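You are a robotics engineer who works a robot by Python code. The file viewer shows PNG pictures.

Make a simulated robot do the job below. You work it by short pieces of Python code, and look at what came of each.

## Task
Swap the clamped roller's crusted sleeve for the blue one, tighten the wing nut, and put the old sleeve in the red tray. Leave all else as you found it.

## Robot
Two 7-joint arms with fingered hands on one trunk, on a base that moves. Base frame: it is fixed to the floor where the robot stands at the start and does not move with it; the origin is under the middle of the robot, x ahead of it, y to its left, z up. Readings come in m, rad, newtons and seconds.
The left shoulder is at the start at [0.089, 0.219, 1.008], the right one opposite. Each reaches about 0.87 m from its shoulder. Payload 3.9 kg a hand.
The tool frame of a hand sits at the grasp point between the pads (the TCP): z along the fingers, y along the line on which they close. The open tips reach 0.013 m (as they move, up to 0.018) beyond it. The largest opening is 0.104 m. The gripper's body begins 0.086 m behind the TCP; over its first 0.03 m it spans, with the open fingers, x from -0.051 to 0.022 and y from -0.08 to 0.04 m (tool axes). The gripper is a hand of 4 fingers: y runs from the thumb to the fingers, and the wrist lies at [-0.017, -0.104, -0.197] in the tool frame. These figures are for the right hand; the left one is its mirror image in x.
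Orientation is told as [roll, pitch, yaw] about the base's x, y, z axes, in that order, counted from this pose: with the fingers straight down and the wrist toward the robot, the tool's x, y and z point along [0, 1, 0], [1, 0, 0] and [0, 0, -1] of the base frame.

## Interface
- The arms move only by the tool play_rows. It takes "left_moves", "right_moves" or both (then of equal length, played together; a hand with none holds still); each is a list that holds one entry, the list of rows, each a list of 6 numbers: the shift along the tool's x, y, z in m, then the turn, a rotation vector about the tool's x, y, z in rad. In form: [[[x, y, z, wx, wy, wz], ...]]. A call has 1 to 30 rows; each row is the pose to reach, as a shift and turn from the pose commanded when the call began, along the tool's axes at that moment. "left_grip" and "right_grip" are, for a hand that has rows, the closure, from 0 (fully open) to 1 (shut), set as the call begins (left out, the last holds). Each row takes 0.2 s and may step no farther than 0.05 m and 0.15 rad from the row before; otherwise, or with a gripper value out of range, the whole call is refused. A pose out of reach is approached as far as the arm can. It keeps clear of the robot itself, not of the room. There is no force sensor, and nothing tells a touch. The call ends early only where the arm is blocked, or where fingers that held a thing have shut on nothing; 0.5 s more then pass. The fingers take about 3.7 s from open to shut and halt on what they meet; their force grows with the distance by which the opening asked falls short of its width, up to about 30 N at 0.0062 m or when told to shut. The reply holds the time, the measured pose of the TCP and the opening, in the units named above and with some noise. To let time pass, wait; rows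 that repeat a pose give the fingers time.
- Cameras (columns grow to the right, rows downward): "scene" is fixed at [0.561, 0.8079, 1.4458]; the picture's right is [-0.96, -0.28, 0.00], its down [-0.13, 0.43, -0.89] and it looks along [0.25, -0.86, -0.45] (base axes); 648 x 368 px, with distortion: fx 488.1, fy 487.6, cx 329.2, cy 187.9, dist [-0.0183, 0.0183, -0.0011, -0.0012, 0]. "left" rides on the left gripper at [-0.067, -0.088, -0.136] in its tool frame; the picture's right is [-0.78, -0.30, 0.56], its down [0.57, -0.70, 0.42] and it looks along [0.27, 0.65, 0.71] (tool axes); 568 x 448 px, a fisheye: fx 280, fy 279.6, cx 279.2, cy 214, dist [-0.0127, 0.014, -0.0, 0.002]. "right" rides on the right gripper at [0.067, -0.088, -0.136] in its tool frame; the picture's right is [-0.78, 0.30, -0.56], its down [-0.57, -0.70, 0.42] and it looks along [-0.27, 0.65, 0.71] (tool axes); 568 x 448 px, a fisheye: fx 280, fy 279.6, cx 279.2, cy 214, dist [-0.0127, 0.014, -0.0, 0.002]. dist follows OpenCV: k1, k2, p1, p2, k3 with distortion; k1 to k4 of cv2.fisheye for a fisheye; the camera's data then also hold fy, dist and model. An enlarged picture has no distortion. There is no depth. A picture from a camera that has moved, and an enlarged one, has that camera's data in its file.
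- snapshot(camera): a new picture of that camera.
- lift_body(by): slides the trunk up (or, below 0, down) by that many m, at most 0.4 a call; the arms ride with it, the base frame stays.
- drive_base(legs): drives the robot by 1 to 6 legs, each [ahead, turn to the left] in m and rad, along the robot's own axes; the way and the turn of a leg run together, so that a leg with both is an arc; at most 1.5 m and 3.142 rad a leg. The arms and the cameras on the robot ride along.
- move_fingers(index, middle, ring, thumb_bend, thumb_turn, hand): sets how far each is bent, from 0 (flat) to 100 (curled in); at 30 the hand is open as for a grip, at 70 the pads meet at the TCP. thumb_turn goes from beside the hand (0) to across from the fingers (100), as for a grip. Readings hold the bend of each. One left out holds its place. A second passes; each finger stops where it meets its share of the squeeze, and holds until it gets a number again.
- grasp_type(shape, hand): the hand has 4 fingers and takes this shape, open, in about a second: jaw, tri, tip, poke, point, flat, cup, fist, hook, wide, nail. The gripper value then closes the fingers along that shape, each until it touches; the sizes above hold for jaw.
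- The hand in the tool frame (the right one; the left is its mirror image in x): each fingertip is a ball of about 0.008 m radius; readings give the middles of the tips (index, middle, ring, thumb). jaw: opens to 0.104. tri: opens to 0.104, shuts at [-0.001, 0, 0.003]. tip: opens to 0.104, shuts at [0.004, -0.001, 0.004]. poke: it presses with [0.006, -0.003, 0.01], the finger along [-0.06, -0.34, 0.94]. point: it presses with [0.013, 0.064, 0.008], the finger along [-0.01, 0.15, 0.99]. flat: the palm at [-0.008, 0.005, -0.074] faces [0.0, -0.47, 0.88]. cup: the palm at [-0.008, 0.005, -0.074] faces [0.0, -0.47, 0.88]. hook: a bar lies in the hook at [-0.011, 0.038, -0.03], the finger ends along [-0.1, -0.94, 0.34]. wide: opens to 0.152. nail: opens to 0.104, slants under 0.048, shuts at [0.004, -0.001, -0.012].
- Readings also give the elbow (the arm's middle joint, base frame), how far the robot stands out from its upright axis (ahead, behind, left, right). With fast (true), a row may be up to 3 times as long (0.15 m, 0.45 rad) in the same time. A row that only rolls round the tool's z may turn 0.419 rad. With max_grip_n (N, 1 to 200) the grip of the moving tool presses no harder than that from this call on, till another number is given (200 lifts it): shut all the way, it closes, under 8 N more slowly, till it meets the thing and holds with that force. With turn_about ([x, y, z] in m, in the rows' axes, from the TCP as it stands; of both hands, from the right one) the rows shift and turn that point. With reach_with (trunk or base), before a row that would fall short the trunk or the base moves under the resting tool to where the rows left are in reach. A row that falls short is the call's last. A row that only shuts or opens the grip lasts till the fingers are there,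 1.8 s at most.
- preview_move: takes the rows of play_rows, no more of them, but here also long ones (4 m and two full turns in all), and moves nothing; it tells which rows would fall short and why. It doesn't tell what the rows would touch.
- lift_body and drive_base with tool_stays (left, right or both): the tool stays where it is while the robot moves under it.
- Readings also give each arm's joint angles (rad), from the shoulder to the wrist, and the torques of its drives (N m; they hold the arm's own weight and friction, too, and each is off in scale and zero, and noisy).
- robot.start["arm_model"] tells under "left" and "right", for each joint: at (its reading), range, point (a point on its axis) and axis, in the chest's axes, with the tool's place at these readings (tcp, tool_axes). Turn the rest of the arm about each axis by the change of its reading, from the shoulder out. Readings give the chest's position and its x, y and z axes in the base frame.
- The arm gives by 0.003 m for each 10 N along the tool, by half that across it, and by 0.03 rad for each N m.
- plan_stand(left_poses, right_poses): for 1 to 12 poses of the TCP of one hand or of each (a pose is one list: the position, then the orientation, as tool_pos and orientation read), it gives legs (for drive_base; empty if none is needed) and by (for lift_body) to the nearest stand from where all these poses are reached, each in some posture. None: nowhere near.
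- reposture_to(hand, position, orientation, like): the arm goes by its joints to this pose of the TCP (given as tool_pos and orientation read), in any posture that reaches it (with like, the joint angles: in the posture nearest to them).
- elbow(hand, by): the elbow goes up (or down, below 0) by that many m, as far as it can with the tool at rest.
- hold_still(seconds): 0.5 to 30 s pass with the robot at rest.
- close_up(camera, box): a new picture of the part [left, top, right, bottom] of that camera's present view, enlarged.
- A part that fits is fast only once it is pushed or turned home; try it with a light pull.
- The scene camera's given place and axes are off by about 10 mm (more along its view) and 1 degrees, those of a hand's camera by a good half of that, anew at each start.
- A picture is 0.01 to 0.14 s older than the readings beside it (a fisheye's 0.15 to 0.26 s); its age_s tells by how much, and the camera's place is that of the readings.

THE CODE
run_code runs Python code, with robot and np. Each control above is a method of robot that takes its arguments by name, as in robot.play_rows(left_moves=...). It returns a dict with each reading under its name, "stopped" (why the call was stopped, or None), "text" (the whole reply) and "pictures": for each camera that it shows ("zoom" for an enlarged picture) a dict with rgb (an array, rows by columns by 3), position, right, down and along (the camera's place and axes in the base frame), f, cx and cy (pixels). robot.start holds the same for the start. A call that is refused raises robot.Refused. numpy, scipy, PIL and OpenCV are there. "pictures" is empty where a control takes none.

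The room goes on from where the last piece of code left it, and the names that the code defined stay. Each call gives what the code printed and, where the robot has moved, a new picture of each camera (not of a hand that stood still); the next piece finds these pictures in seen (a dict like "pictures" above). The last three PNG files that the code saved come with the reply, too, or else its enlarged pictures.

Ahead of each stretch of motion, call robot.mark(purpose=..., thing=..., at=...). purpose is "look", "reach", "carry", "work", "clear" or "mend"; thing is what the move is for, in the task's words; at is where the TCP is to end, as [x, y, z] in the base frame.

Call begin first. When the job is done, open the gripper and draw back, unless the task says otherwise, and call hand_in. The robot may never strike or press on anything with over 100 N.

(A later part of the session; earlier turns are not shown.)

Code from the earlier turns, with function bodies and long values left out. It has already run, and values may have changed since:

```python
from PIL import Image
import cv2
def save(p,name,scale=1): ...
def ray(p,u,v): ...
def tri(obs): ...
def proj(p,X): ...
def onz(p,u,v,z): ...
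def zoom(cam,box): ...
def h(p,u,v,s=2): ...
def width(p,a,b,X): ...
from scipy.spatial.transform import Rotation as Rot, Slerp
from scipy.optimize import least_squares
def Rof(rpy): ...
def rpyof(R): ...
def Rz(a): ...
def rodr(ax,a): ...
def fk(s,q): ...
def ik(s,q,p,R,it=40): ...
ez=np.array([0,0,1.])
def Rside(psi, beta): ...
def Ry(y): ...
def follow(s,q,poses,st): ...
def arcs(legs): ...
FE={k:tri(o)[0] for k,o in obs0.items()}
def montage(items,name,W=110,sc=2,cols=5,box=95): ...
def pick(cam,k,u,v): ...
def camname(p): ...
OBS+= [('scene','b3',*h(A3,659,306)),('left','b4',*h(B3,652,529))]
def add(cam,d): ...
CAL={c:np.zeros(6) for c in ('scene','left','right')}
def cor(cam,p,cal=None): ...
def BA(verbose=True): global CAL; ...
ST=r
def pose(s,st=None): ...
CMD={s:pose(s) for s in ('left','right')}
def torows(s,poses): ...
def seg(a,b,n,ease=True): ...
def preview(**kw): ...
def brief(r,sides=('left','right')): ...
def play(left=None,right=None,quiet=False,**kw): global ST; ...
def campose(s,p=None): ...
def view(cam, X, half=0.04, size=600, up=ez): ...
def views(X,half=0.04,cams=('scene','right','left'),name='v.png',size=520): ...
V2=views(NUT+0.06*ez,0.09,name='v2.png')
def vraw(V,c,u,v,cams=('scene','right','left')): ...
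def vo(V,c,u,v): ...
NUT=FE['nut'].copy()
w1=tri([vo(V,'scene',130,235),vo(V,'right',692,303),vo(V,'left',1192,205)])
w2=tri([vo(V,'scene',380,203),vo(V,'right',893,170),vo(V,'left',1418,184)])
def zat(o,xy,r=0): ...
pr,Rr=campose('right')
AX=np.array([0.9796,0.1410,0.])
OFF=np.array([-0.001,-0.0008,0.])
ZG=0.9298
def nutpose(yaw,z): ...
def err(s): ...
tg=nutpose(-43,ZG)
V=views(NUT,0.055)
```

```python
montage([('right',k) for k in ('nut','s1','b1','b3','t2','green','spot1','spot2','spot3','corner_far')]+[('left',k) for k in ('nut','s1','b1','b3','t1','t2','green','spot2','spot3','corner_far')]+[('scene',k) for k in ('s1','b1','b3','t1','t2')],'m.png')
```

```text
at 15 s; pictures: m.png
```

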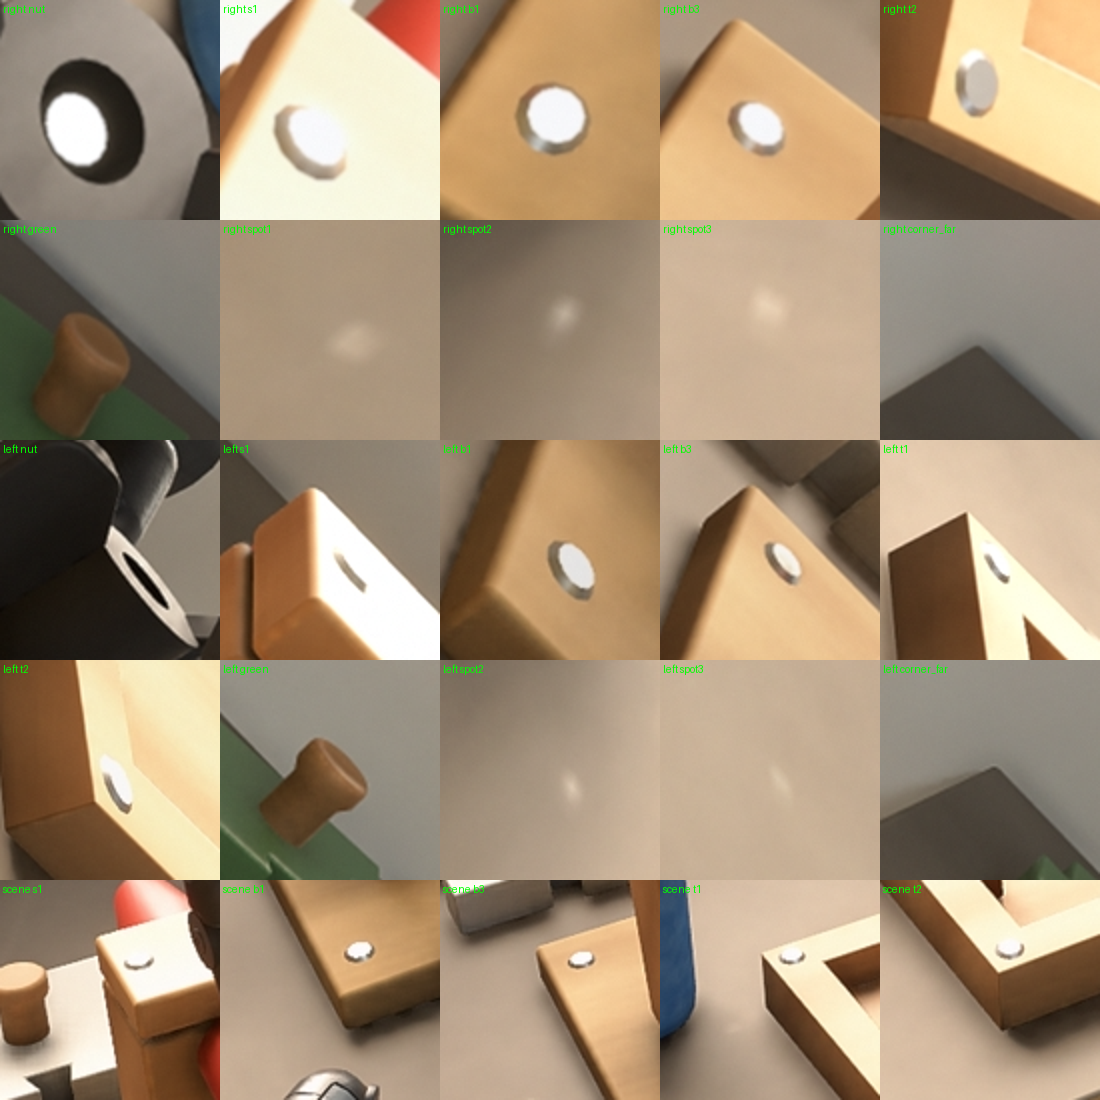

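```python
add('right',dict(nut=(92,121),s1=(315,138),b1=(555,115),b3=(759,126),t2=(980,83),green=(96,350),spot1=(353,344),spot2=(563,315),spot3=(767,309),corner_far=(977,344)))
add('left',dict(nut=(147,580),s1=(355,565),b1=(573,568),b3=(785,561),t1=(998,562),t2=(118,782),green=(341,768),spot2=(571,789),spot3=(781,782),corner_far=(996,767)))
add('scene',dict(s1=(138,959),b1=(359,950),b3=(581,958),t1=(792,954),t2=(1009,947)))
VN={}
def vkey(cam,p): return (cam,)+tuple(np.round(p['position'],4))
def cor(cam,p,cal=None):
    c=CAL[cam]+VN.get(vkey(cam,p),0);M=np.array([p['right'],p['down'],p['along']]).T
    q=dict(p);q['position']=p['position']+M@c[:3];M=M@Rot.from_rotvec(c[3:]).as_matrix()
    q['right'],q['down'],q['along']=M.T;return q
def BA(verbose=True):
    keys=[k for k in dict.fromkeys(o[1] for o in OBS) if sum(o[1]==k for o in OBS)>1];cams=list(CAL)
    O=[o for o in OBS if o[1] in keys];vs=list(dict.fromkeys(vkey(o[0],o[2]) for o in O));nv=len(vs)
    Ms=np.array([np.array([o[2]['right'],o[2]['down'],o[2]['along']]).T for o in O]);Ps=np.array([o[2]['position'] for o in O])
    Ds=np.array([M.T@ray(*o[2:])[1] for M,o in zip(Ms,O)]);ci=[cams.index(o[0]) for o in O];ki=[keys.index(o[1]) for o in O];vi=[vs.index(vkey(o[0],o[2])) for o in O]
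    pri=np.r_[[.01]*3,[.015]*3,([.004]*3+[.007]*3)*2,([.0007]*3+[.0015]*3)*nv];n0=18+6*nv
    def res(x):
        c=x[:18].reshape(3,6)[ci]+x[18:n0].reshape(-1,6)[vi];X=x[n0:].reshape(-1,3)[ki]
        d=np.einsum('nji,nj->ni',Ms,X-Ps)-c[:,:3];d=Rot.from_rotvec(-c[:,3:]).apply(d);n=np.linalg.norm(d,axis=1)[:,None]
        return np.r_[((d/n-Ds)/np.hypot(0.0003,0.0001/n)).ravel(),x[:n0]/pri]
    s=least_squares(res,np.r_[np.concatenate([CAL[c] for c in cams]),np.zeros(6*nv),np.concatenate([FE[k] for k in keys])],loss='soft_l1',f_scale=2)
    sd=np.sqrt(np.diag(np.linalg.inv(s.jac.T@s.jac)))
    for i,c in enumerate(cams): CAL[c]=s.x[6*i:6*i+6];print(c,CAL[c],sd[6*i:6*i+6])
    for i,v in enumerate(vs):
        VN[v]=s.x[18+6*i:24+6*i]
        if verbose: print(v[0],VN[v])
    for i,k in enumerate(keys):
        FE[k]=s.x[n0+3*i:n0+3+3*i]
        if verbose: print(k,FE[k],sd[n0+3*i:n0+3+3*i])
    e=np.linalg.norm(s.fun[:-n0].reshape(-1,3),axis=1);print('rms',np.sqrt((e**2).mean()),[(O[i][0],O[i][1],round(float(e[i]),1)) for i in np.argsort(-e)[:4]])
BA()
def truepose(s,p=None):
    p=p or robot.snapshot(camera=s)['pictures'][s];c=VN.get(vkey(s,p),np.zeros(6));M=np.array([p['right'],p['down'],p['along']]).T
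    q=dict(p);q['position']=p['position']+M@c[:3];q['right'],q['down'],q['along']=(M@Rot.from_rotvec(c[3:]).as_matrix()).T
    return campose(s,q)
p,R=truepose('right');print(p,CMD['right'][0],'nut in tool',R.T@(FE['nut']-p))
def fkpose(s,st=None):
    st=st or ST;p,R,_,_=fk(s,np.array(st[s+'_joint angles']));C=np.array(st['chest axes']).T;return C@p+st['chest position'],C@R
print(fkpose('right')[0],pose('right')[0],campose('right')[0])
```

```text
scene [ 0.0085  0.0073 -0.0005 -0.0034 -0.012   0.0082] [0.0022 0.002  0.0019 0.0026 0.002  0.0019]
left [-0.0012 -0.0016  0.0037 -0.0021  0.001  -0.0024] [0.0009 0.0012 0.0015 0.0013 0.0018 0.0018]
right [-0.      0.0009 -0.0026  0.001   0.0043  0.0022] [0.0008 0.0013 0.0012 0.0013 0.0019 0.0014]
scene [ 0.      0.     -0.     -0.     -0.0001  0.0001]
left [-0.      0.0001 -0.0001  0.0002  0.     -0.0005]
right [ 0.0004  0.0001 -0.0002 -0.0014  0.0024 -0.    ]
right [-0.0006  0.0003  0.      0.0007 -0.0011  0.0007]
left [ 0.0002  0.0003 -0.0001 -0.0001  0.002  -0.0003]
right [-0.0003  0.0007  0.0017  0.0005 -0.0003 -0.0001]
left [ 0.0013 -0.0006  0.0008  0.0001 -0.0045  0.0053]
right [ 0.0005 -0.0014 -0.0013  0.0001 -0.0003 -0.0005]
left [-0.0017  0.0001 -0.0004 -0.0003  0.0009 -0.0025]
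spot1 [1.0604 0.2725 0.7679] [0.0015 0.0009 0.001 ]
spot2 [0.9417 0.1651 0.7673] [0.0015 0.0009 0.0009]
spot3 [0.9105 0.0985 0.7673] [0.0015 0.0009 0.001 ]
spot4 [0.9918 0.0051 0.7668] [0.0015 0.0009 0.0011]
spot5 [ 0.9427 -0.1215  0.7674] [0.0015 0.0009 0.0012]
corner [1.0771 0.3634 0.7661] [0.002  0.0011 0.0014]
corner_far [ 1.5427 -0.066   0.7672] [0.002  0.0012 0.0015]
s1 [1.0873 0.0659 0.881 ] [0.0014 0.0007 0.001 ]
s2 [1.0628 0.0394 0.881 ] [0.0014 0.0007 0.001 ]
b1 [1.0359 0.1364 0.7796] [0.0015 0.0009 0.001 ]
b2 [0.9883 0.0848 0.7797] [0.0015 0.0009 0.001 ]
t1 [ 0.9564 -0.0436  0.7875] [0.0015 0.0008 0.0011]
t2 [0.8483 0.0562 0.7875] [0.0015 0.0008 0.001 ]
green [ 1.4262 -0.061   0.8024] [0.0016 0.001  0.0013]
blue [ 1.005  -0.0306  0.8783] [0.0014 0.0007 0.001 ]
nut [0.979  0.1407 0.932 ] [0.0015 0.0007 0.0009]
b3 [1.1392 0.0412 0.7796] [0.0015 0.0009 0.0011]
b4 [ 1.0913 -0.0104  0.7799] [0.0015 0.0009 0.0012]
rms 1.2189753764419529 [('right', 'green', 3.4), ('right', 'blue', 2.9), ('right', 'green', 2.8), ('left', 'green', 2.7)]
[0.9808 0.1408 0.931 ] [0.9809 0.1412 0.9298] nut in tool [-0.0013 -0.0012 -0.001 ]
[0.98   0.1399 0.9297] [0.9808 0.1416 0.929 ] [0.98   0.1404 0.9292]
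at 15 s; pictures: none, as the robot has not moved
```

```python
robot.mark(purpose='work',thing='wing nut',at=[float(x) for x in CMD['right'][0]])
r=play(right=[CMD['right']],right_grip=1.0);err('right')
V=views(NUT,0.045)
```

```text
t 17.5 stopped None
  right [0.9793, 0.1415, 0.9305] [  0.3  -0.2 -43. ] w 0.0067 bend [65.0, 71.0, 99.0, 65.0, 100.0] 
   tips [[0.008, 0.0121, 0.0053], [-0.011, 0.0096, 0.0006], [-0.0306, -0.0067, -0.0603], [-0.0001, -0.0152, 0.0033]] 
   q [1.55, 0.356, -1.632, 1.829, 1.012, -1.688, 2.388] tau [19.12, 4.57, 7.24, -0.89, -0.57, -0.11, -0.13]
right err [-0.0001  0.0003  0.0018] [-0.0024 -0.0052 -0.0021]
at 18 s; pictures: scene, right, v.png
```

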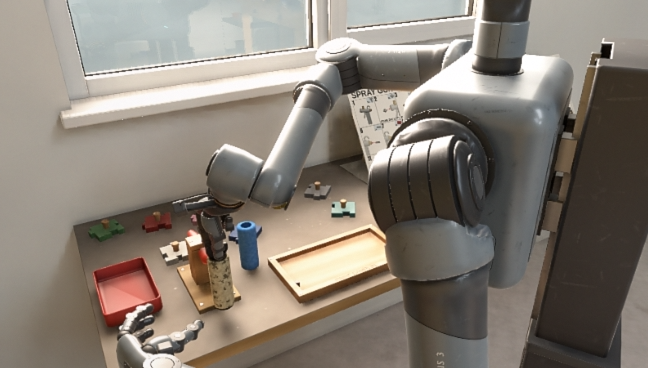

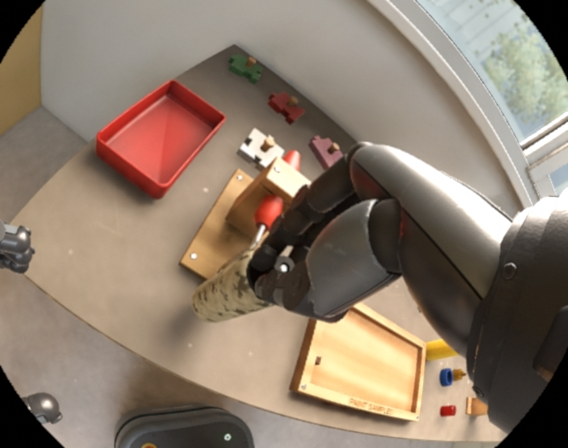

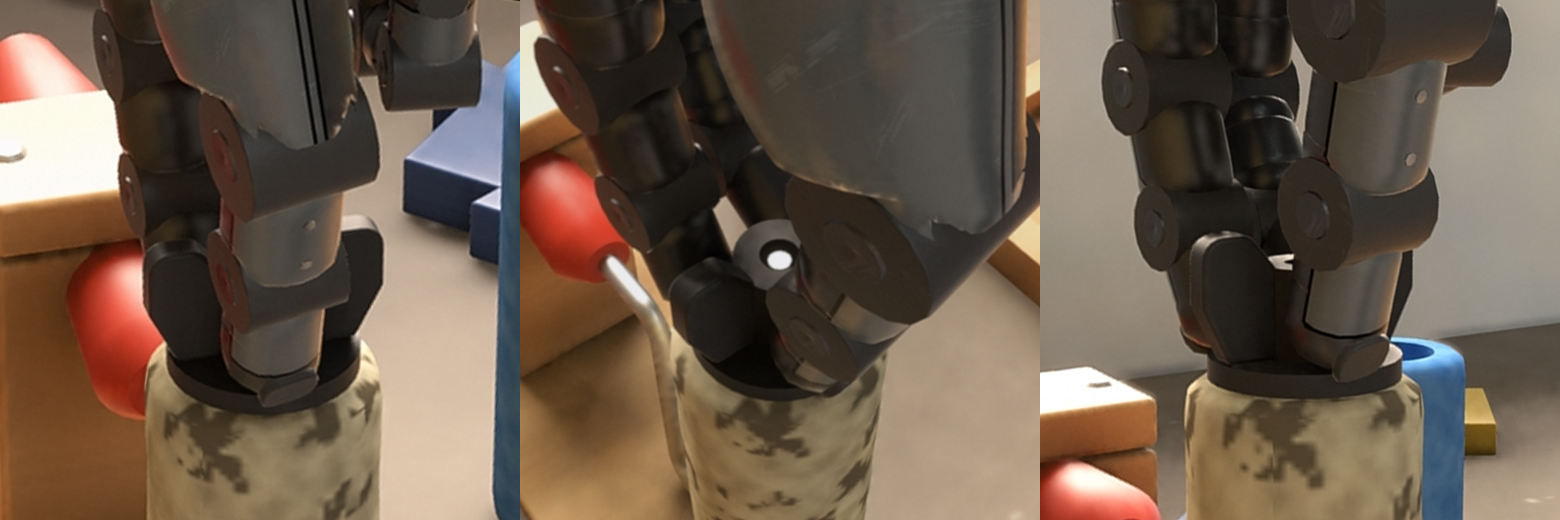

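```python
OFF=np.array([-0.0012,-0.0008,0.]);AX=(CMD['right'][0]+Ry(-43)@OFF)*[1,1,0];print(AX)
def turn(y0,y1,z0,z1,step=15):
    n=int(np.ceil(abs(y1-y0)/step));return [nutpose(y0+(y1-y0)*i/n,z0+(z1-z0)*i/n) for i in range(1,n+1)]
robot.mark(purpose='work',thing='wing nut',at=[float(x) for x in nutpose(137,ZG+.001)[0]])
r=play(right=turn(-43,17,ZG,ZG+0.0003,10));err('right')
V=views(NUT,0.045)
```

```text
[0.9795 0.1409 0.    ]
t 19.2 stopped None
  right [0.9793, 0.1422, 0.9313] [ 0.  -0.2 17.2] w 0.0062 bend [64.0, 71.0, 100.0, 65.0, 100.0] 
   tips [[0.008, 0.0131, 0.0047], [-0.0115, 0.0076, 0.0006], [-0.0294, -0.0044, -0.0644], [0.0017, -0.0145, 0.0024]] 
   q [1.59, 0.689, -1.791, 2.056, 0.696, -0.951, 1.593] tau [19.72, 5.79, 7.74, -1.88, -0.62, -0.05, -0.09]
right err [-0.0019 -0.001   0.002 ] [ 0.0004 -0.0049  0.0031]
at 19 s; pictures: scene, right, v.png
```

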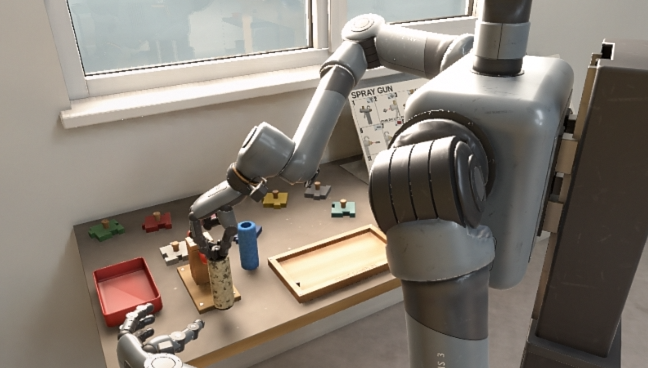

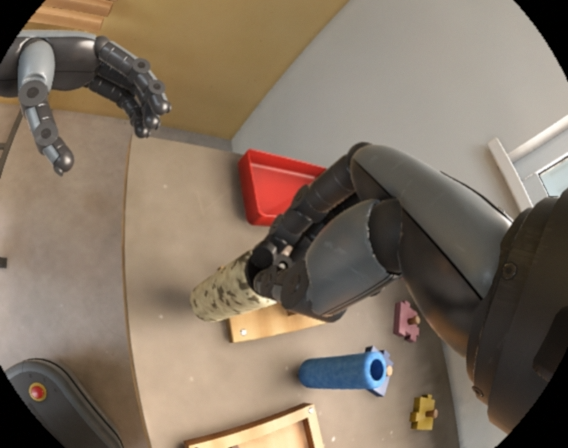

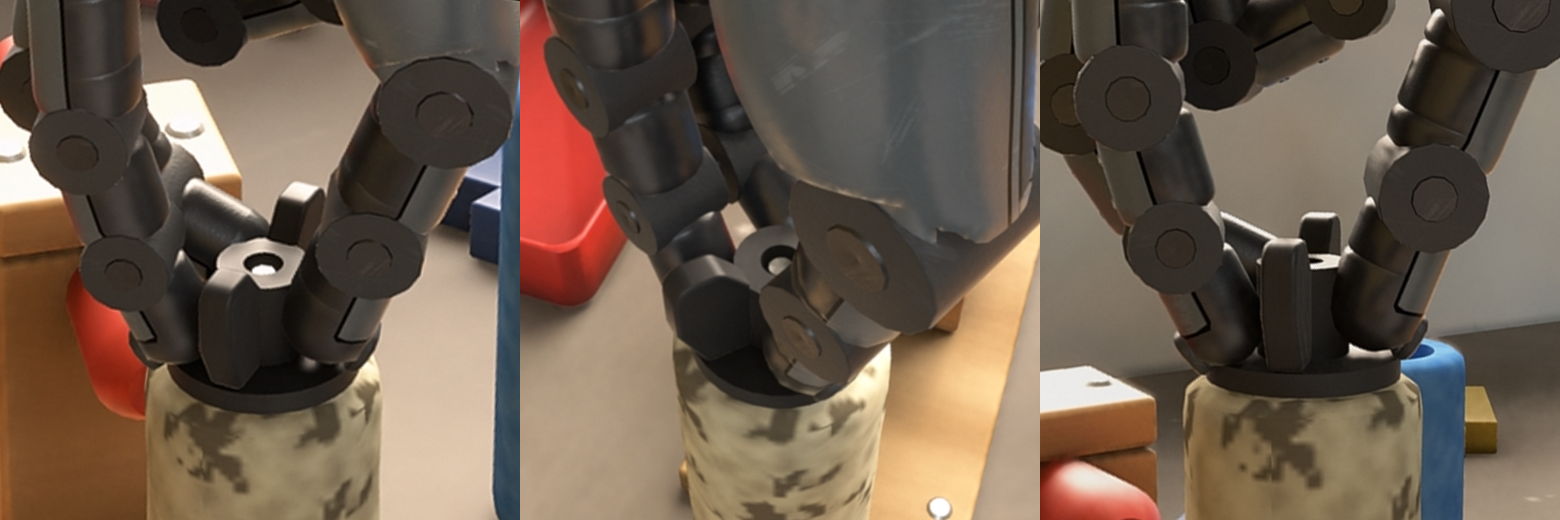

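```python
r=play(right=turn(17,141,ZG+0.0003,ZG+0.003,16));err('right')
V=views(NUT,0.045)
```

```text
t 21.6 stopped None
  right [0.9762, 0.1399, 0.9302] [  0.   -0.7 140.8] w 0.0068 bend [64.0, 71.0, 100.0, 66.0, 100.0] 
   tips [[0.0079, 0.0127, 0.0056], [-0.0108, 0.0088, 0.0014], [-0.0298, -0.0041, -0.0636], [0.0025, -0.0126, 0.0026]] 
   q [1.468, 0.36, -1.351, 1.218, 2.189, -1.457, -1.604] tau [27.96, 5.39, 9.18, -0.92, 0.0, 0.25, -0.06]
right err [ 0.0002 -0.0014 -0.0002] [ 0.0101  0.0105 -0.0048]
at 22 s; pictures: scene, right, v.png
```

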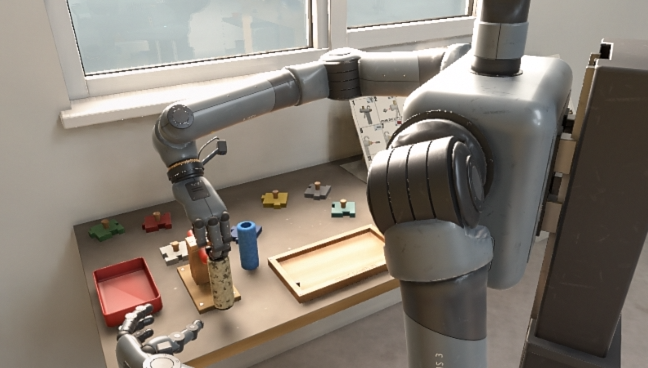

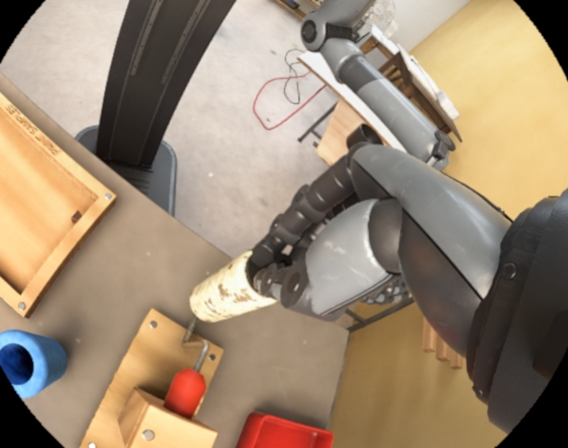

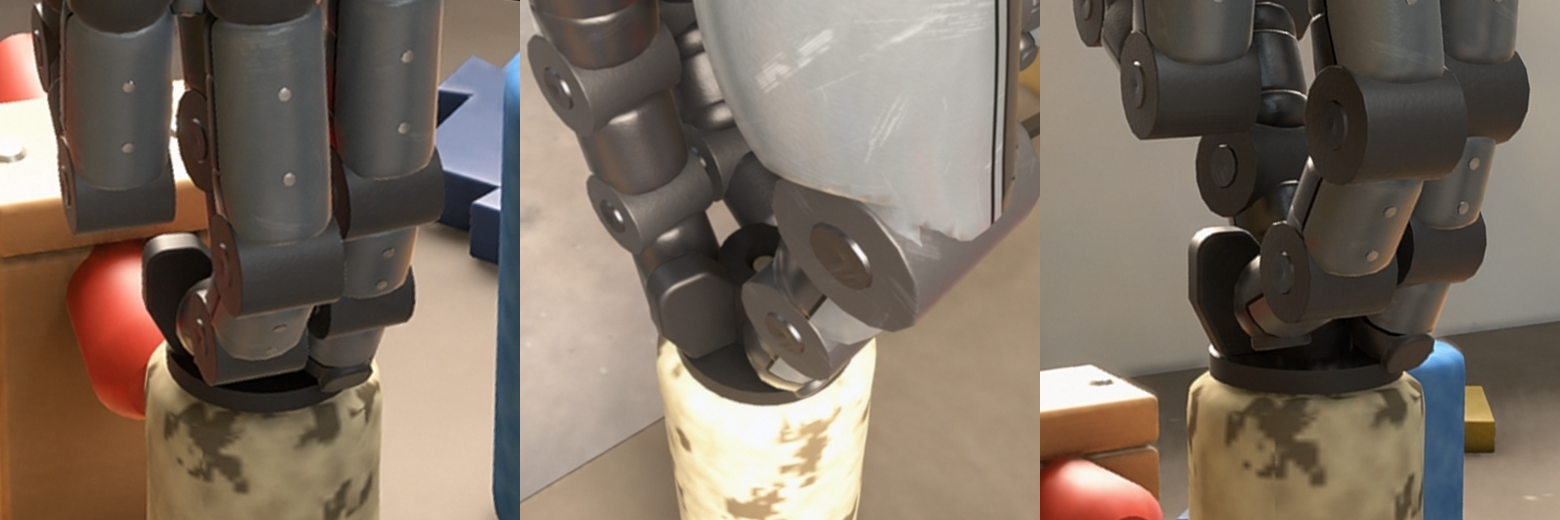

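```python
r=play(right=[CMD['right']],right_grip=0.5);err('right')
V=views(NUT,0.045)
montage([('right',k) for k in ('nut','s1','s2','b1','b2','b4','t1','t2','spot3','spot4')]+[('left',k) for k in ('nut','s1','b1','b3','t1')],'m.png')
```

```text
t 23.2 stopped None
  right [0.9781, 0.1403, 0.9311] [  0.1  -0.2 140.7] w 0.0505 bend [50.0, 50.0, 95.0, 52.0, 100.0] 
   tips [[0.0106, 0.0344, 0.0043], [-0.0105, 0.0341, 0.0041], [-0.0298, -0.0069, -0.054], [0.0003, -0.0342, 0.0025]] 
   q [1.471, 0.36, -1.354, 1.222, 2.183, -1.454, -1.597] tau [24.9, 5.5, 8.65, -0.41, 0.37, 0.09, -0.05]
right err [ 0.0009 -0.0006  0.0006] [ 0.0053  0.0038 -0.0052]
at 23 s; pictures: scene, right, v.png, m.png
```

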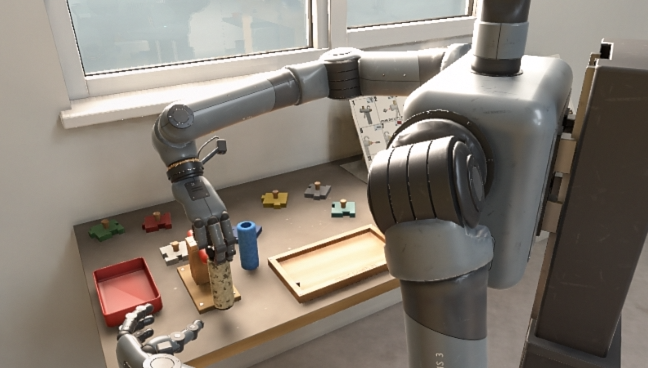

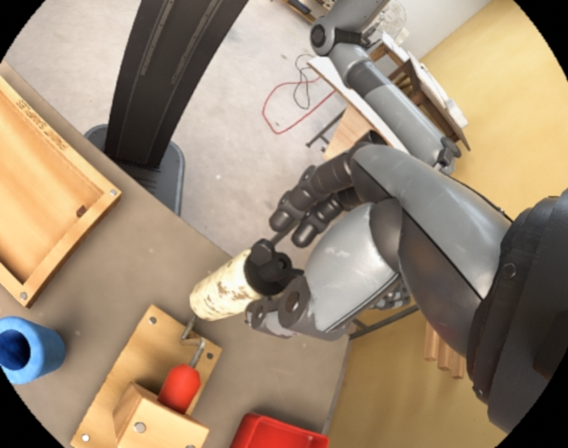

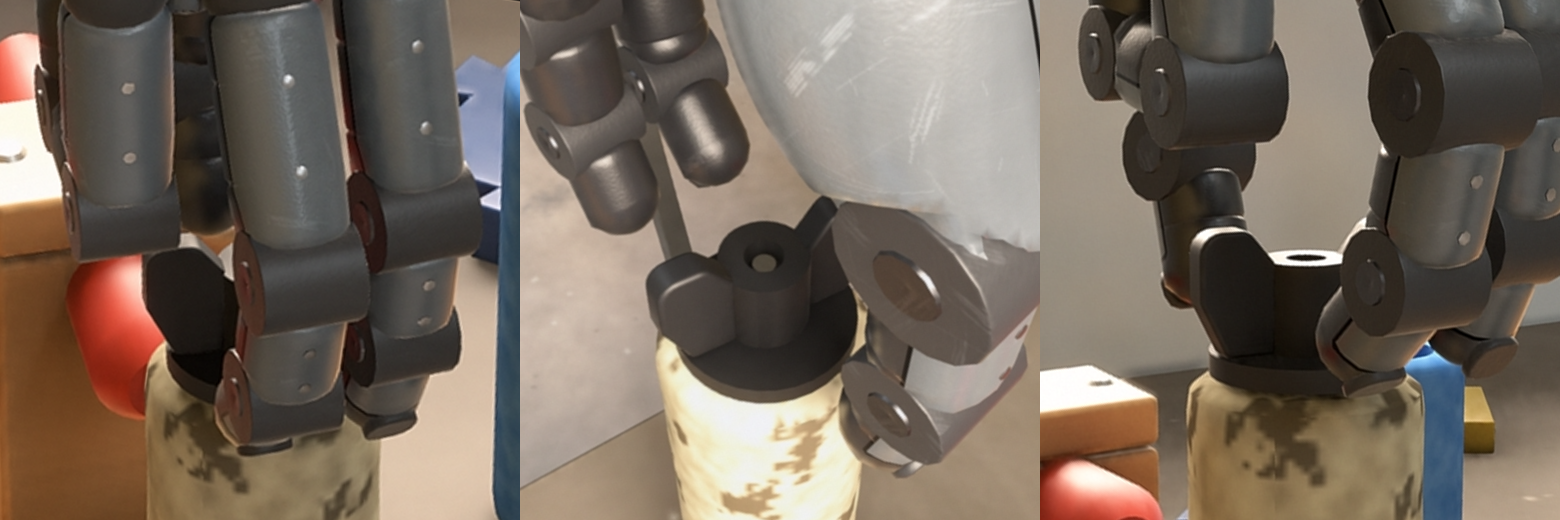

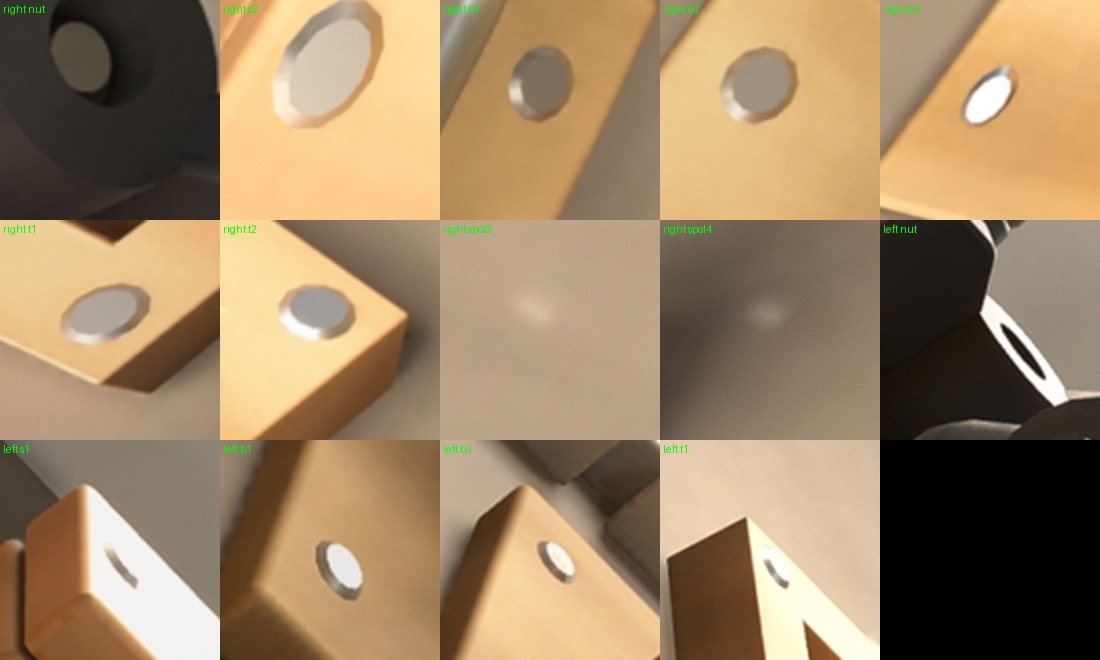

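```python
nr=[o for o in OBS if o[0]=='right' and o[1]=='nut'];nl=[o for o in OBS if o[0]=='left' and o[1]=='nut']
for o,d in ((nr[1],(0,2)),(nr[2],(-4.5,2.5)),(nr[3],(-8,4)),(nl[1],(-1.5,2.5))): OBS.append((o[0],'rod',o[2],o[3]+d[0],o[4]+d[1]))
FE['rod']=FE['nut']-0.002*ez
OBS.append(('right','rod',*pick('right','nut',80,56)))
add('right',dict(s2=(332,62),b1=(544,82),b2=(762,84),b4=(988,99),t1=(106,312),t2=(319,310),spot3=(535,308),spot4=(768,314)))
add('left',dict(s1=(126,563),b1=(341,568),b3=(557,560),t1=(778,567)))
BA(False);print(FE['nut'],FE['rod'])
p,R=truepose('right');print(p-CMD['right'][0],'rod in tool',R.T@(FE['rod']-p))
o=pick('left','nut',1023,351);print('hub top now',zat((cor('left',o[0]),*o[1:]),FE['nut']),'before',zat((cor('left',nl[-1][2]),*nl[-1][3:]),FE['nut']))
FIX={'left':{k:v for k,v in cor('left',o[0]).items() if k in('position','right','down','along')}}
cor0=cor
def cor(cam,p,cal=None):
    q=cor0(cam,p);q.update(FIX.get(cam,{}));return q
robot.mark(purpose='reach',thing='wing nut',at=[float(x) for x in nutpose(-43,ZG+.0022)[0]])
r=play(right=turn(141,-43,ZG+0.003,ZG+0.0022,19));err('right')
V=views(NUT,0.045)
```

```text
scene [ 0.0098  0.0073 -0.0002 -0.0028 -0.0126  0.0083] [0.0015 0.0016 0.0016 0.0021 0.0019 0.0018]
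left [-0.0008 -0.0012  0.003  -0.0013  0.0015 -0.0034] [0.0007 0.0006 0.0008 0.001  0.0013 0.0013]
right [ 0.0005  0.0018 -0.0029  0.0017  0.0049  0.002 ] [0.0006 0.0005 0.0007 0.001  0.0011 0.001 ]
rms 1.1880667336091857 [('right', 'green', 3.4), ('right', 'green', 2.8), ('left', 's2', 2.8), ('right', 'blue', 2.8)]
[0.9782 0.1403 0.9327] [0.9782 0.1406 0.9313]
[ 0.0011 -0.0003 -0.0005] rod in tool [0.0003 0.0011 0.001 ]
hub top now [0.9781 0.1403 0.9334] before [0.978  0.1403 0.9328]
t 26.3 stopped None
  right [0.9811, 0.1399, 0.9302] [  0.2  -0.1 -43.2] w 0.0506 bend [50.0, 50.0, 95.0, 51.0, 100.0] 
   tips [[0.0106, 0.0344, 0.0043], [-0.0105, 0.0341, 0.0041], [-0.0298, -0.0069, -0.054], [0.0003, -0.0342, 0.0025]] 
   q [1.548, 0.354, -1.634, 1.824, 1.014, -1.686, 2.388] tau [20.71, 4.71, 8.72, -0.67, -0.85, -0.24, -0.06]
right err [ 0.0003 -0.0012 -0.0017] [ 0.0012 -0.0024 -0.0027]
at 26 s; pictures: scene, right, v.png
```

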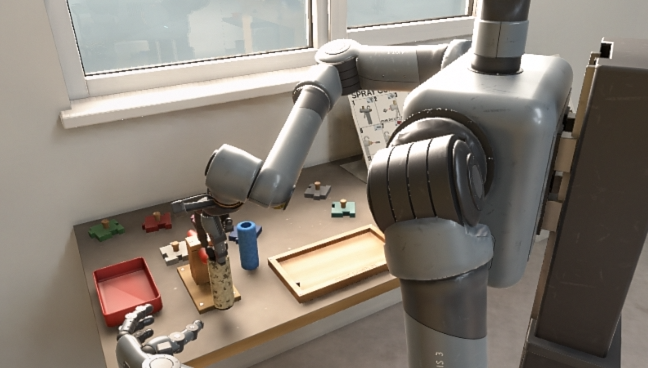

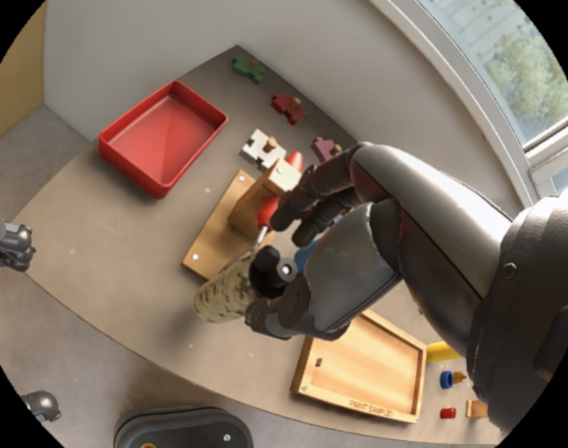

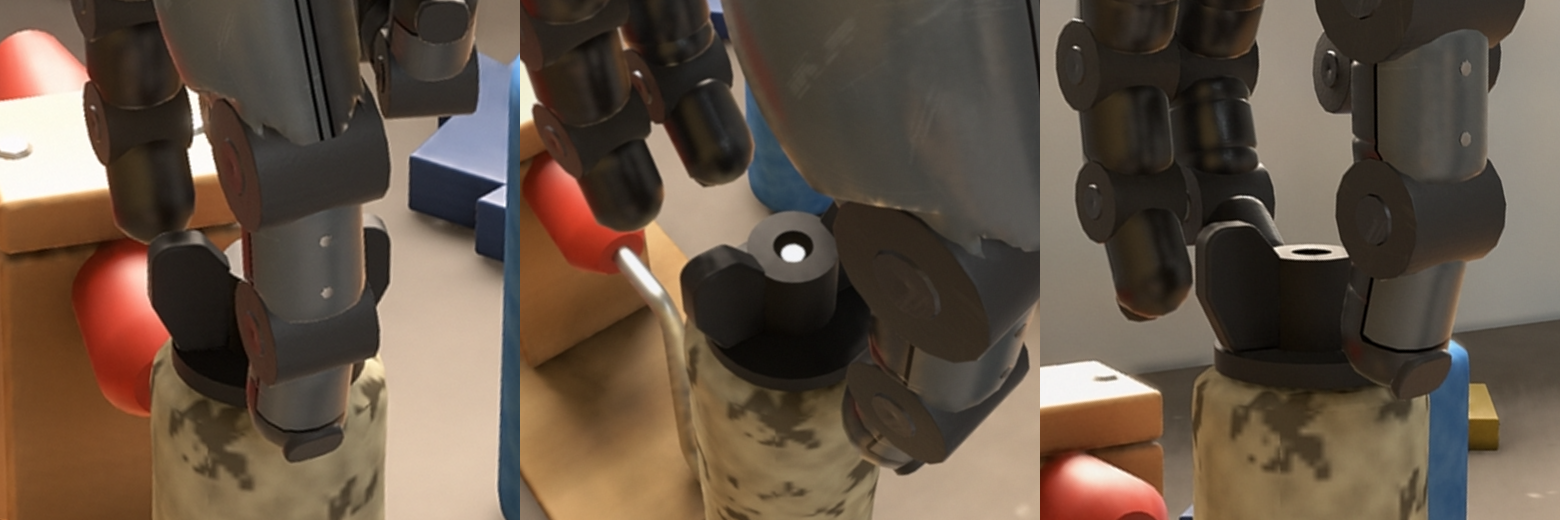

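```python
AX=np.array([0.9779,0.1409,0]);NUT=FE['nut'].copy()
zg=ZG+0.003
robot.mark(purpose='work',thing='wing nut',at=[float(x) for x in nutpose(139,zg+.002)[0]])
r=play(right=[nutpose(-43,zg)]*7,right_grip=1.0,max_grip_n=12);err('right')
V=views(NUT,0.045,name='v1.png')
r=play(right=turn(-43,139,zg,zg+0.002,16));err('right')
V=views(NUT,0.045)
```

```text
t 28.2 stopped None
  right [0.9794, 0.1404, 0.9318] [ -0.1  -0.1 -43. ] w 0.0115 bend [65.0, 63.0, 95.0, 65.0, 100.0] 
   tips [[0.008, 0.0127, 0.0049], [-0.0107, 0.0171, 0.0041], [-0.0298, -0.0069, -0.054], [-0.0003, -0.0154, 0.003]] 
   q [1.55, 0.354, -1.632, 1.831, 1.018, -1.693, 2.388] tau [20.16, 4.52, 8.51, -0.63, -0.72, -0.26, -0.04]
right err [ 0.     -0.0001 -0.0005] [-0.0035  0.0006  0.0003]
t 31.5 stopped None
  right [0.978, 0.1409, 0.9329] [ -0.3  -0.3 139.1] w 0.0096 bend [68.0, 70.0, 100.0, 65.0, 100.0] 
   tips [[0.008, 0.0102, 0.0042], [-0.0106, 0.0094, 0.0018], [-0.03, -0.0044, -0.0645], [-0.0001, -0.0151, 0.0027]] 
   q [1.44, 0.375, -1.326, 1.257, 2.15, -1.438, -1.562] tau [26.73, 2.94, 10.02, 0.8, 1.23, 0.23, -0.07]
right err [ 0.0012 -0.0008 -0.0013] [0.0102 0.0014 0.0007]
at 31 s; pictures: scene, right, v1.png, v.png
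```

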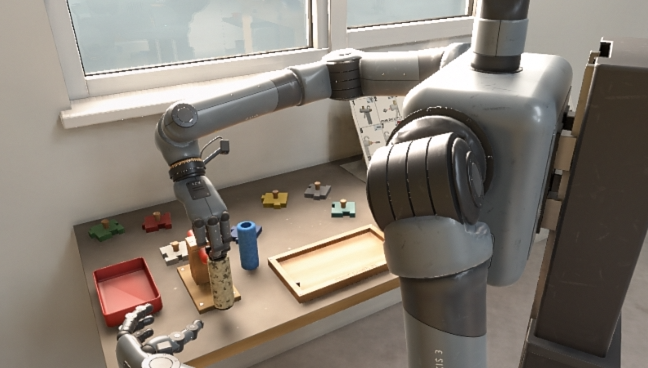

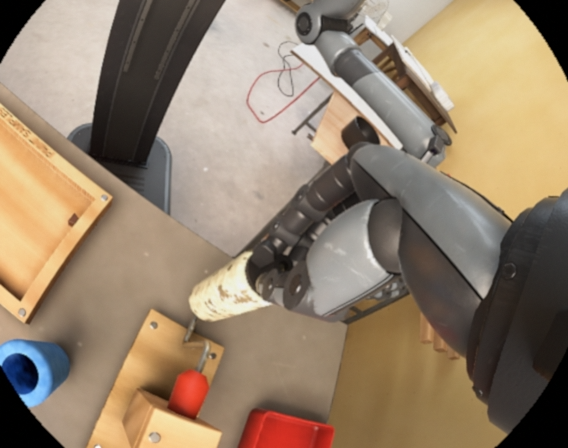

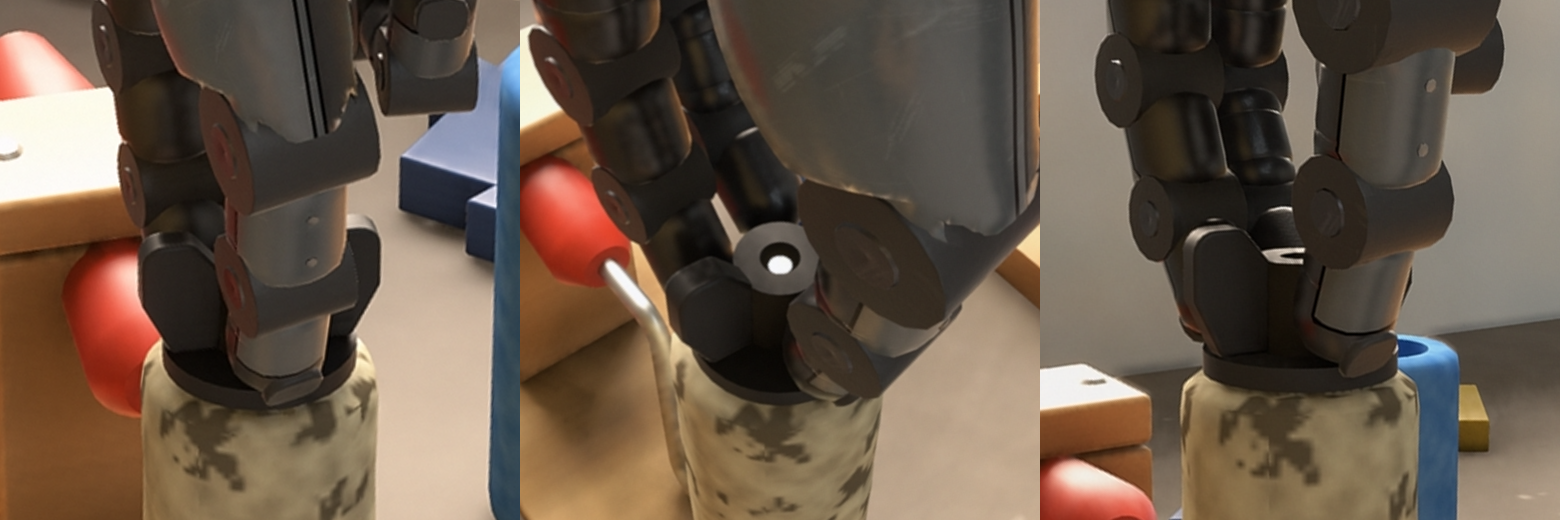

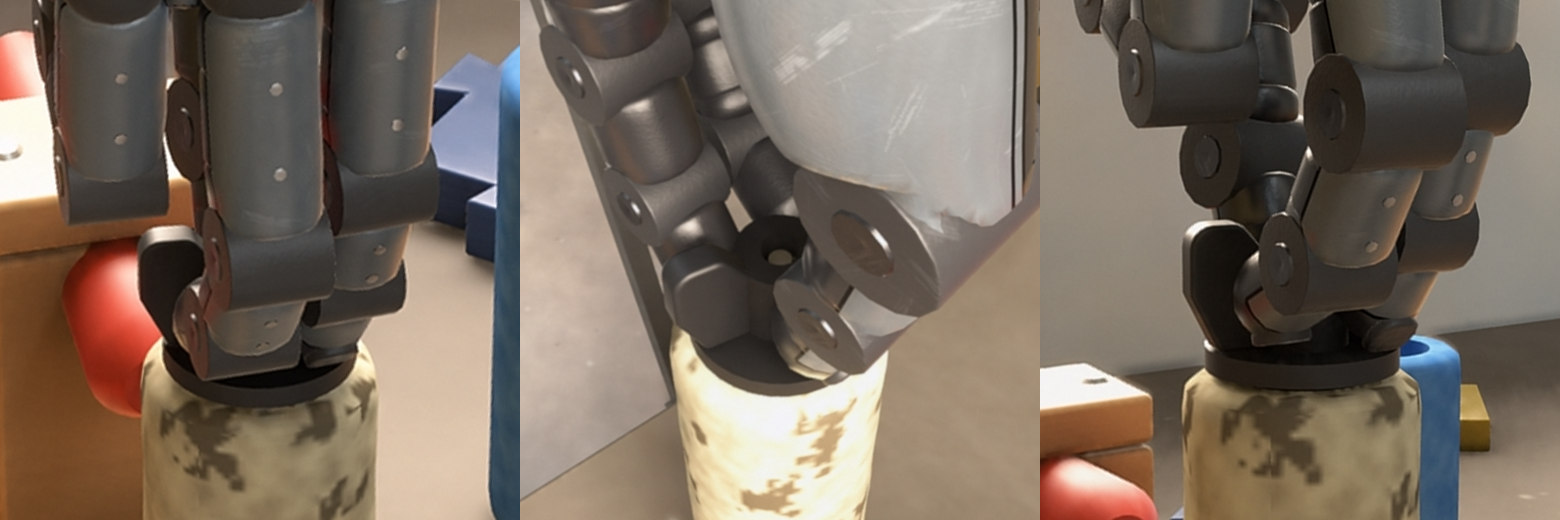

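```python
def stroke_off(zg,y_from=139,rise=0.003):
    z0=CMD['right'][0][2]
    robot.mark(purpose='reach',thing='wing nut',at=[float(x) for x in nutpose(-43,zg)[0]])
    r=play(right=[CMD['right']],right_grip=0.5,quiet=True)
    if r['stopped']: return
    r=play(right=turn(y_from,-43,z0,zg,19),quiet=True)
    if r['stopped']: return
    robot.mark(purpose='work',thing='wing nut',at=[float(x) for x in nutpose(139,zg+rise)[0]])
    r=play(right=[CMD['right']],right_grip=1.0);err('right')
    views(NUT,0.035,name='v1.png')
    if r['stopped']: return
    P=turn(-43,139,zg,zg+0.001,16)
    P=[(p+ez*(rise-0.001)*max(0,(i-8)/3),R) for i,(p,R) in enumerate(P)]
    r=play(right=P);err('right')
    return views(NUT,0.035)
V=stroke_off(ZG+0.003,rise=0.0035)
```

```text
t 38.7 stopped None
  right [0.9776, 0.1421, 0.932] [  0.1   0.1 -42.9] w 0.0099 bend [68.0, 69.0, 98.0, 66.0, 100.0] 
   tips [[0.0082, 0.0124, 0.0035], [-0.0107, 0.0102, 0.0029], [-0.0307, -0.0069, -0.0589], [0.0005, -0.0127, 0.0031]] 
   q [1.497, 0.354, -1.59, 1.834, 0.972, -1.733, 2.363] tau [20.75, 5.51, 8.72, -1.16, -1.35, -0.58, 0.02]
right err [-0.0014  0.0016  0.0006] [ 0.0012 -0.0003  0.0039]
t 41.9 stopped None
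  right [0.9788, 0.1395, 0.9339] [ -0.6  -0.2 138.7] w 0.0084 bend [68.0, 70.0, 100.0, 67.0, 100.0] 
   tips [[0.0082, 0.0124, 0.0035], [-0.0105, 0.0091, 0.0029], [-0.03, -0.0041, -0.0647], [0.0005, -0.0127, 0.0031]] 
   q [1.478, 0.389, -1.372, 1.26, 2.201, -1.407, -1.576] tau [28.07, 4.0, 10.53, 0.46, 1.3, -0.07, 0.03]
right err [ 0.0014 -0.0017 -0.0026] [ 0.0124 -0.0037 -0.0057]
at 42 s; pictures: scene, v1.png, v.png
```

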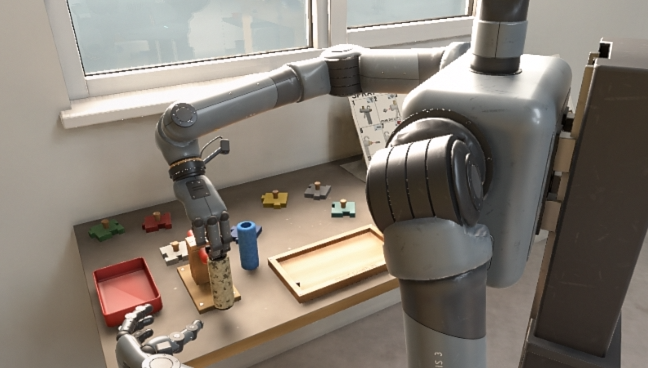

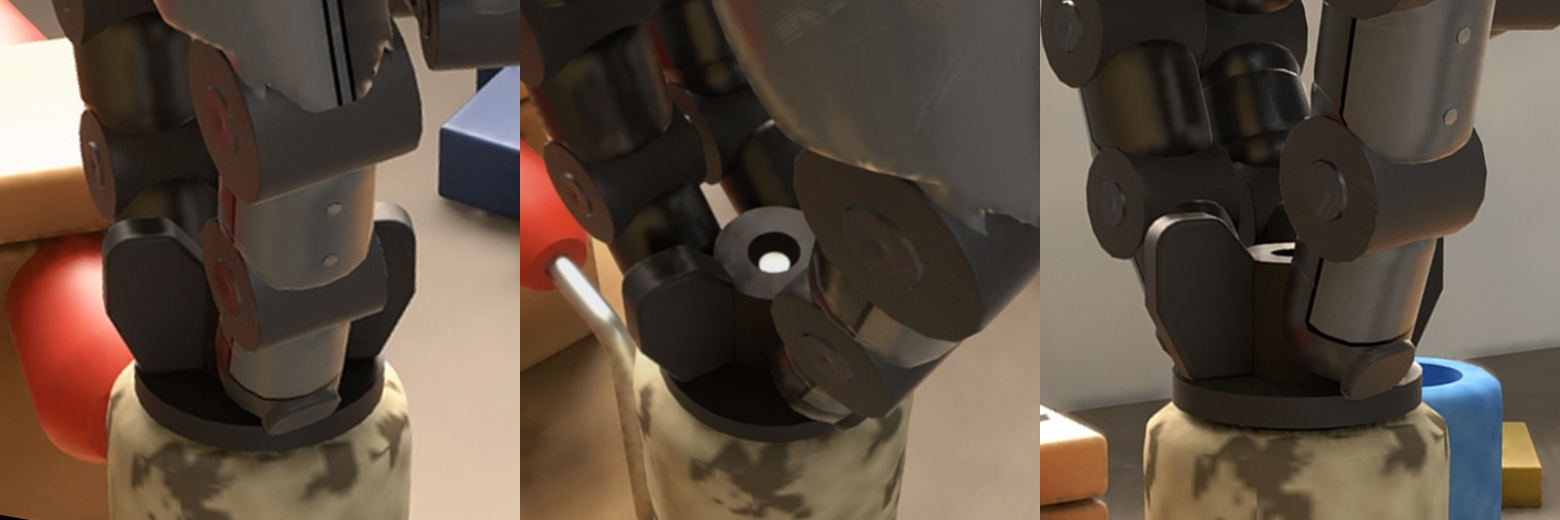

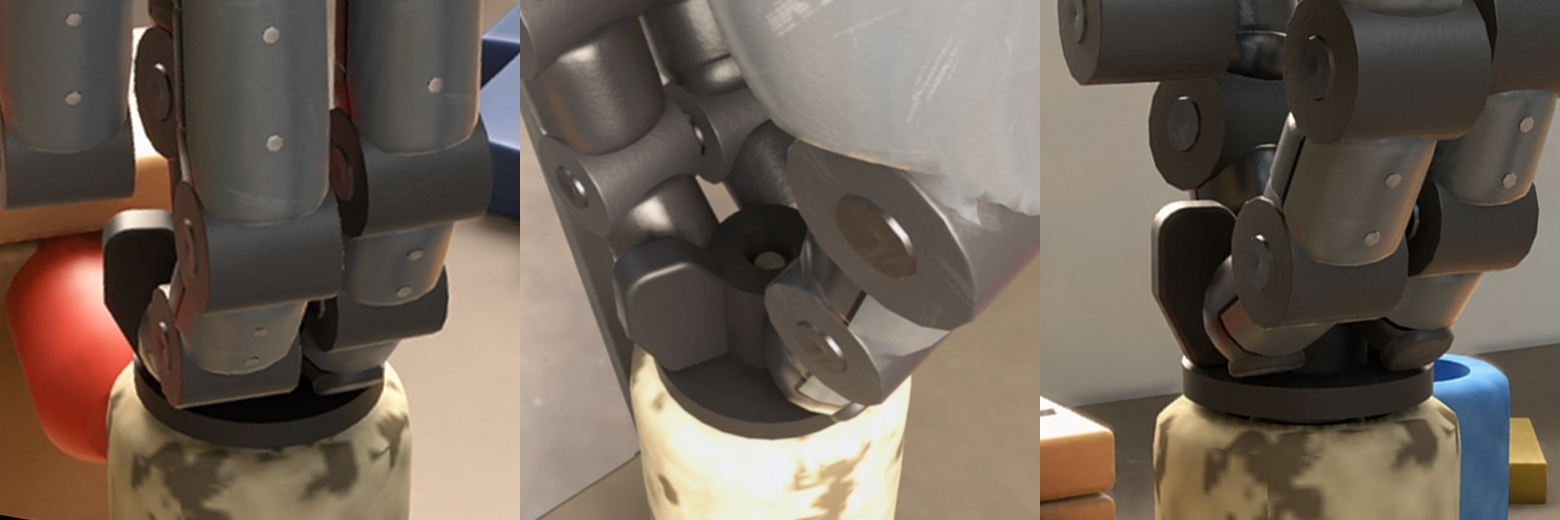

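```python
V=stroke_off(ZG+0.0035,rise=0.004)
```

```text
t 49.0 stopped None
  right [0.9785, 0.1405, 0.9326] [  0.1   0.1 -43. ] w 0.0134 bend [65.0, 63.0, 98.0, 64.0, 100.0] 
   tips [[0.0091, 0.0133, 0.005], [-0.0116, 0.0165, 0.0041], [-0.0301, -0.0067, -0.0589], [-0.0004, -0.0158, 0.002]] 
   q [1.529, 0.36, -1.614, 1.834, 0.998, -1.709, 2.375] tau [20.68, 3.04, 8.7, 0.14, -0.67, 0.05, -0.06]
right err [-0.0005 -0.0025 -0.0003] [-0.0001  0.0001  0.0014]
t 52.3 stopped None
  right [0.9774, 0.1399, 0.9346] [  0.   -0.4 139. ] w 0.011 bend [68.0, 70.0, 100.0, 65.0, 100.0] 
   tips [[0.0081, 0.0102, 0.0033], [-0.011, 0.0103, 0.0013], [-0.0303, -0.0052, -0.0644], [-0.001, -0.0145, 0.0019]] 
   q [1.484, 0.38, -1.374, 1.25, 2.208, -1.421, -1.576] tau [28.92, 5.82, 10.25, -0.28, 0.76, -0.37, 0.13]
right err [ 0.0014 -0.0008 -0.0023] [0.0045 0.0066 0.001 ]
at 52 s; pictures: scene, v1.png, v.png
```

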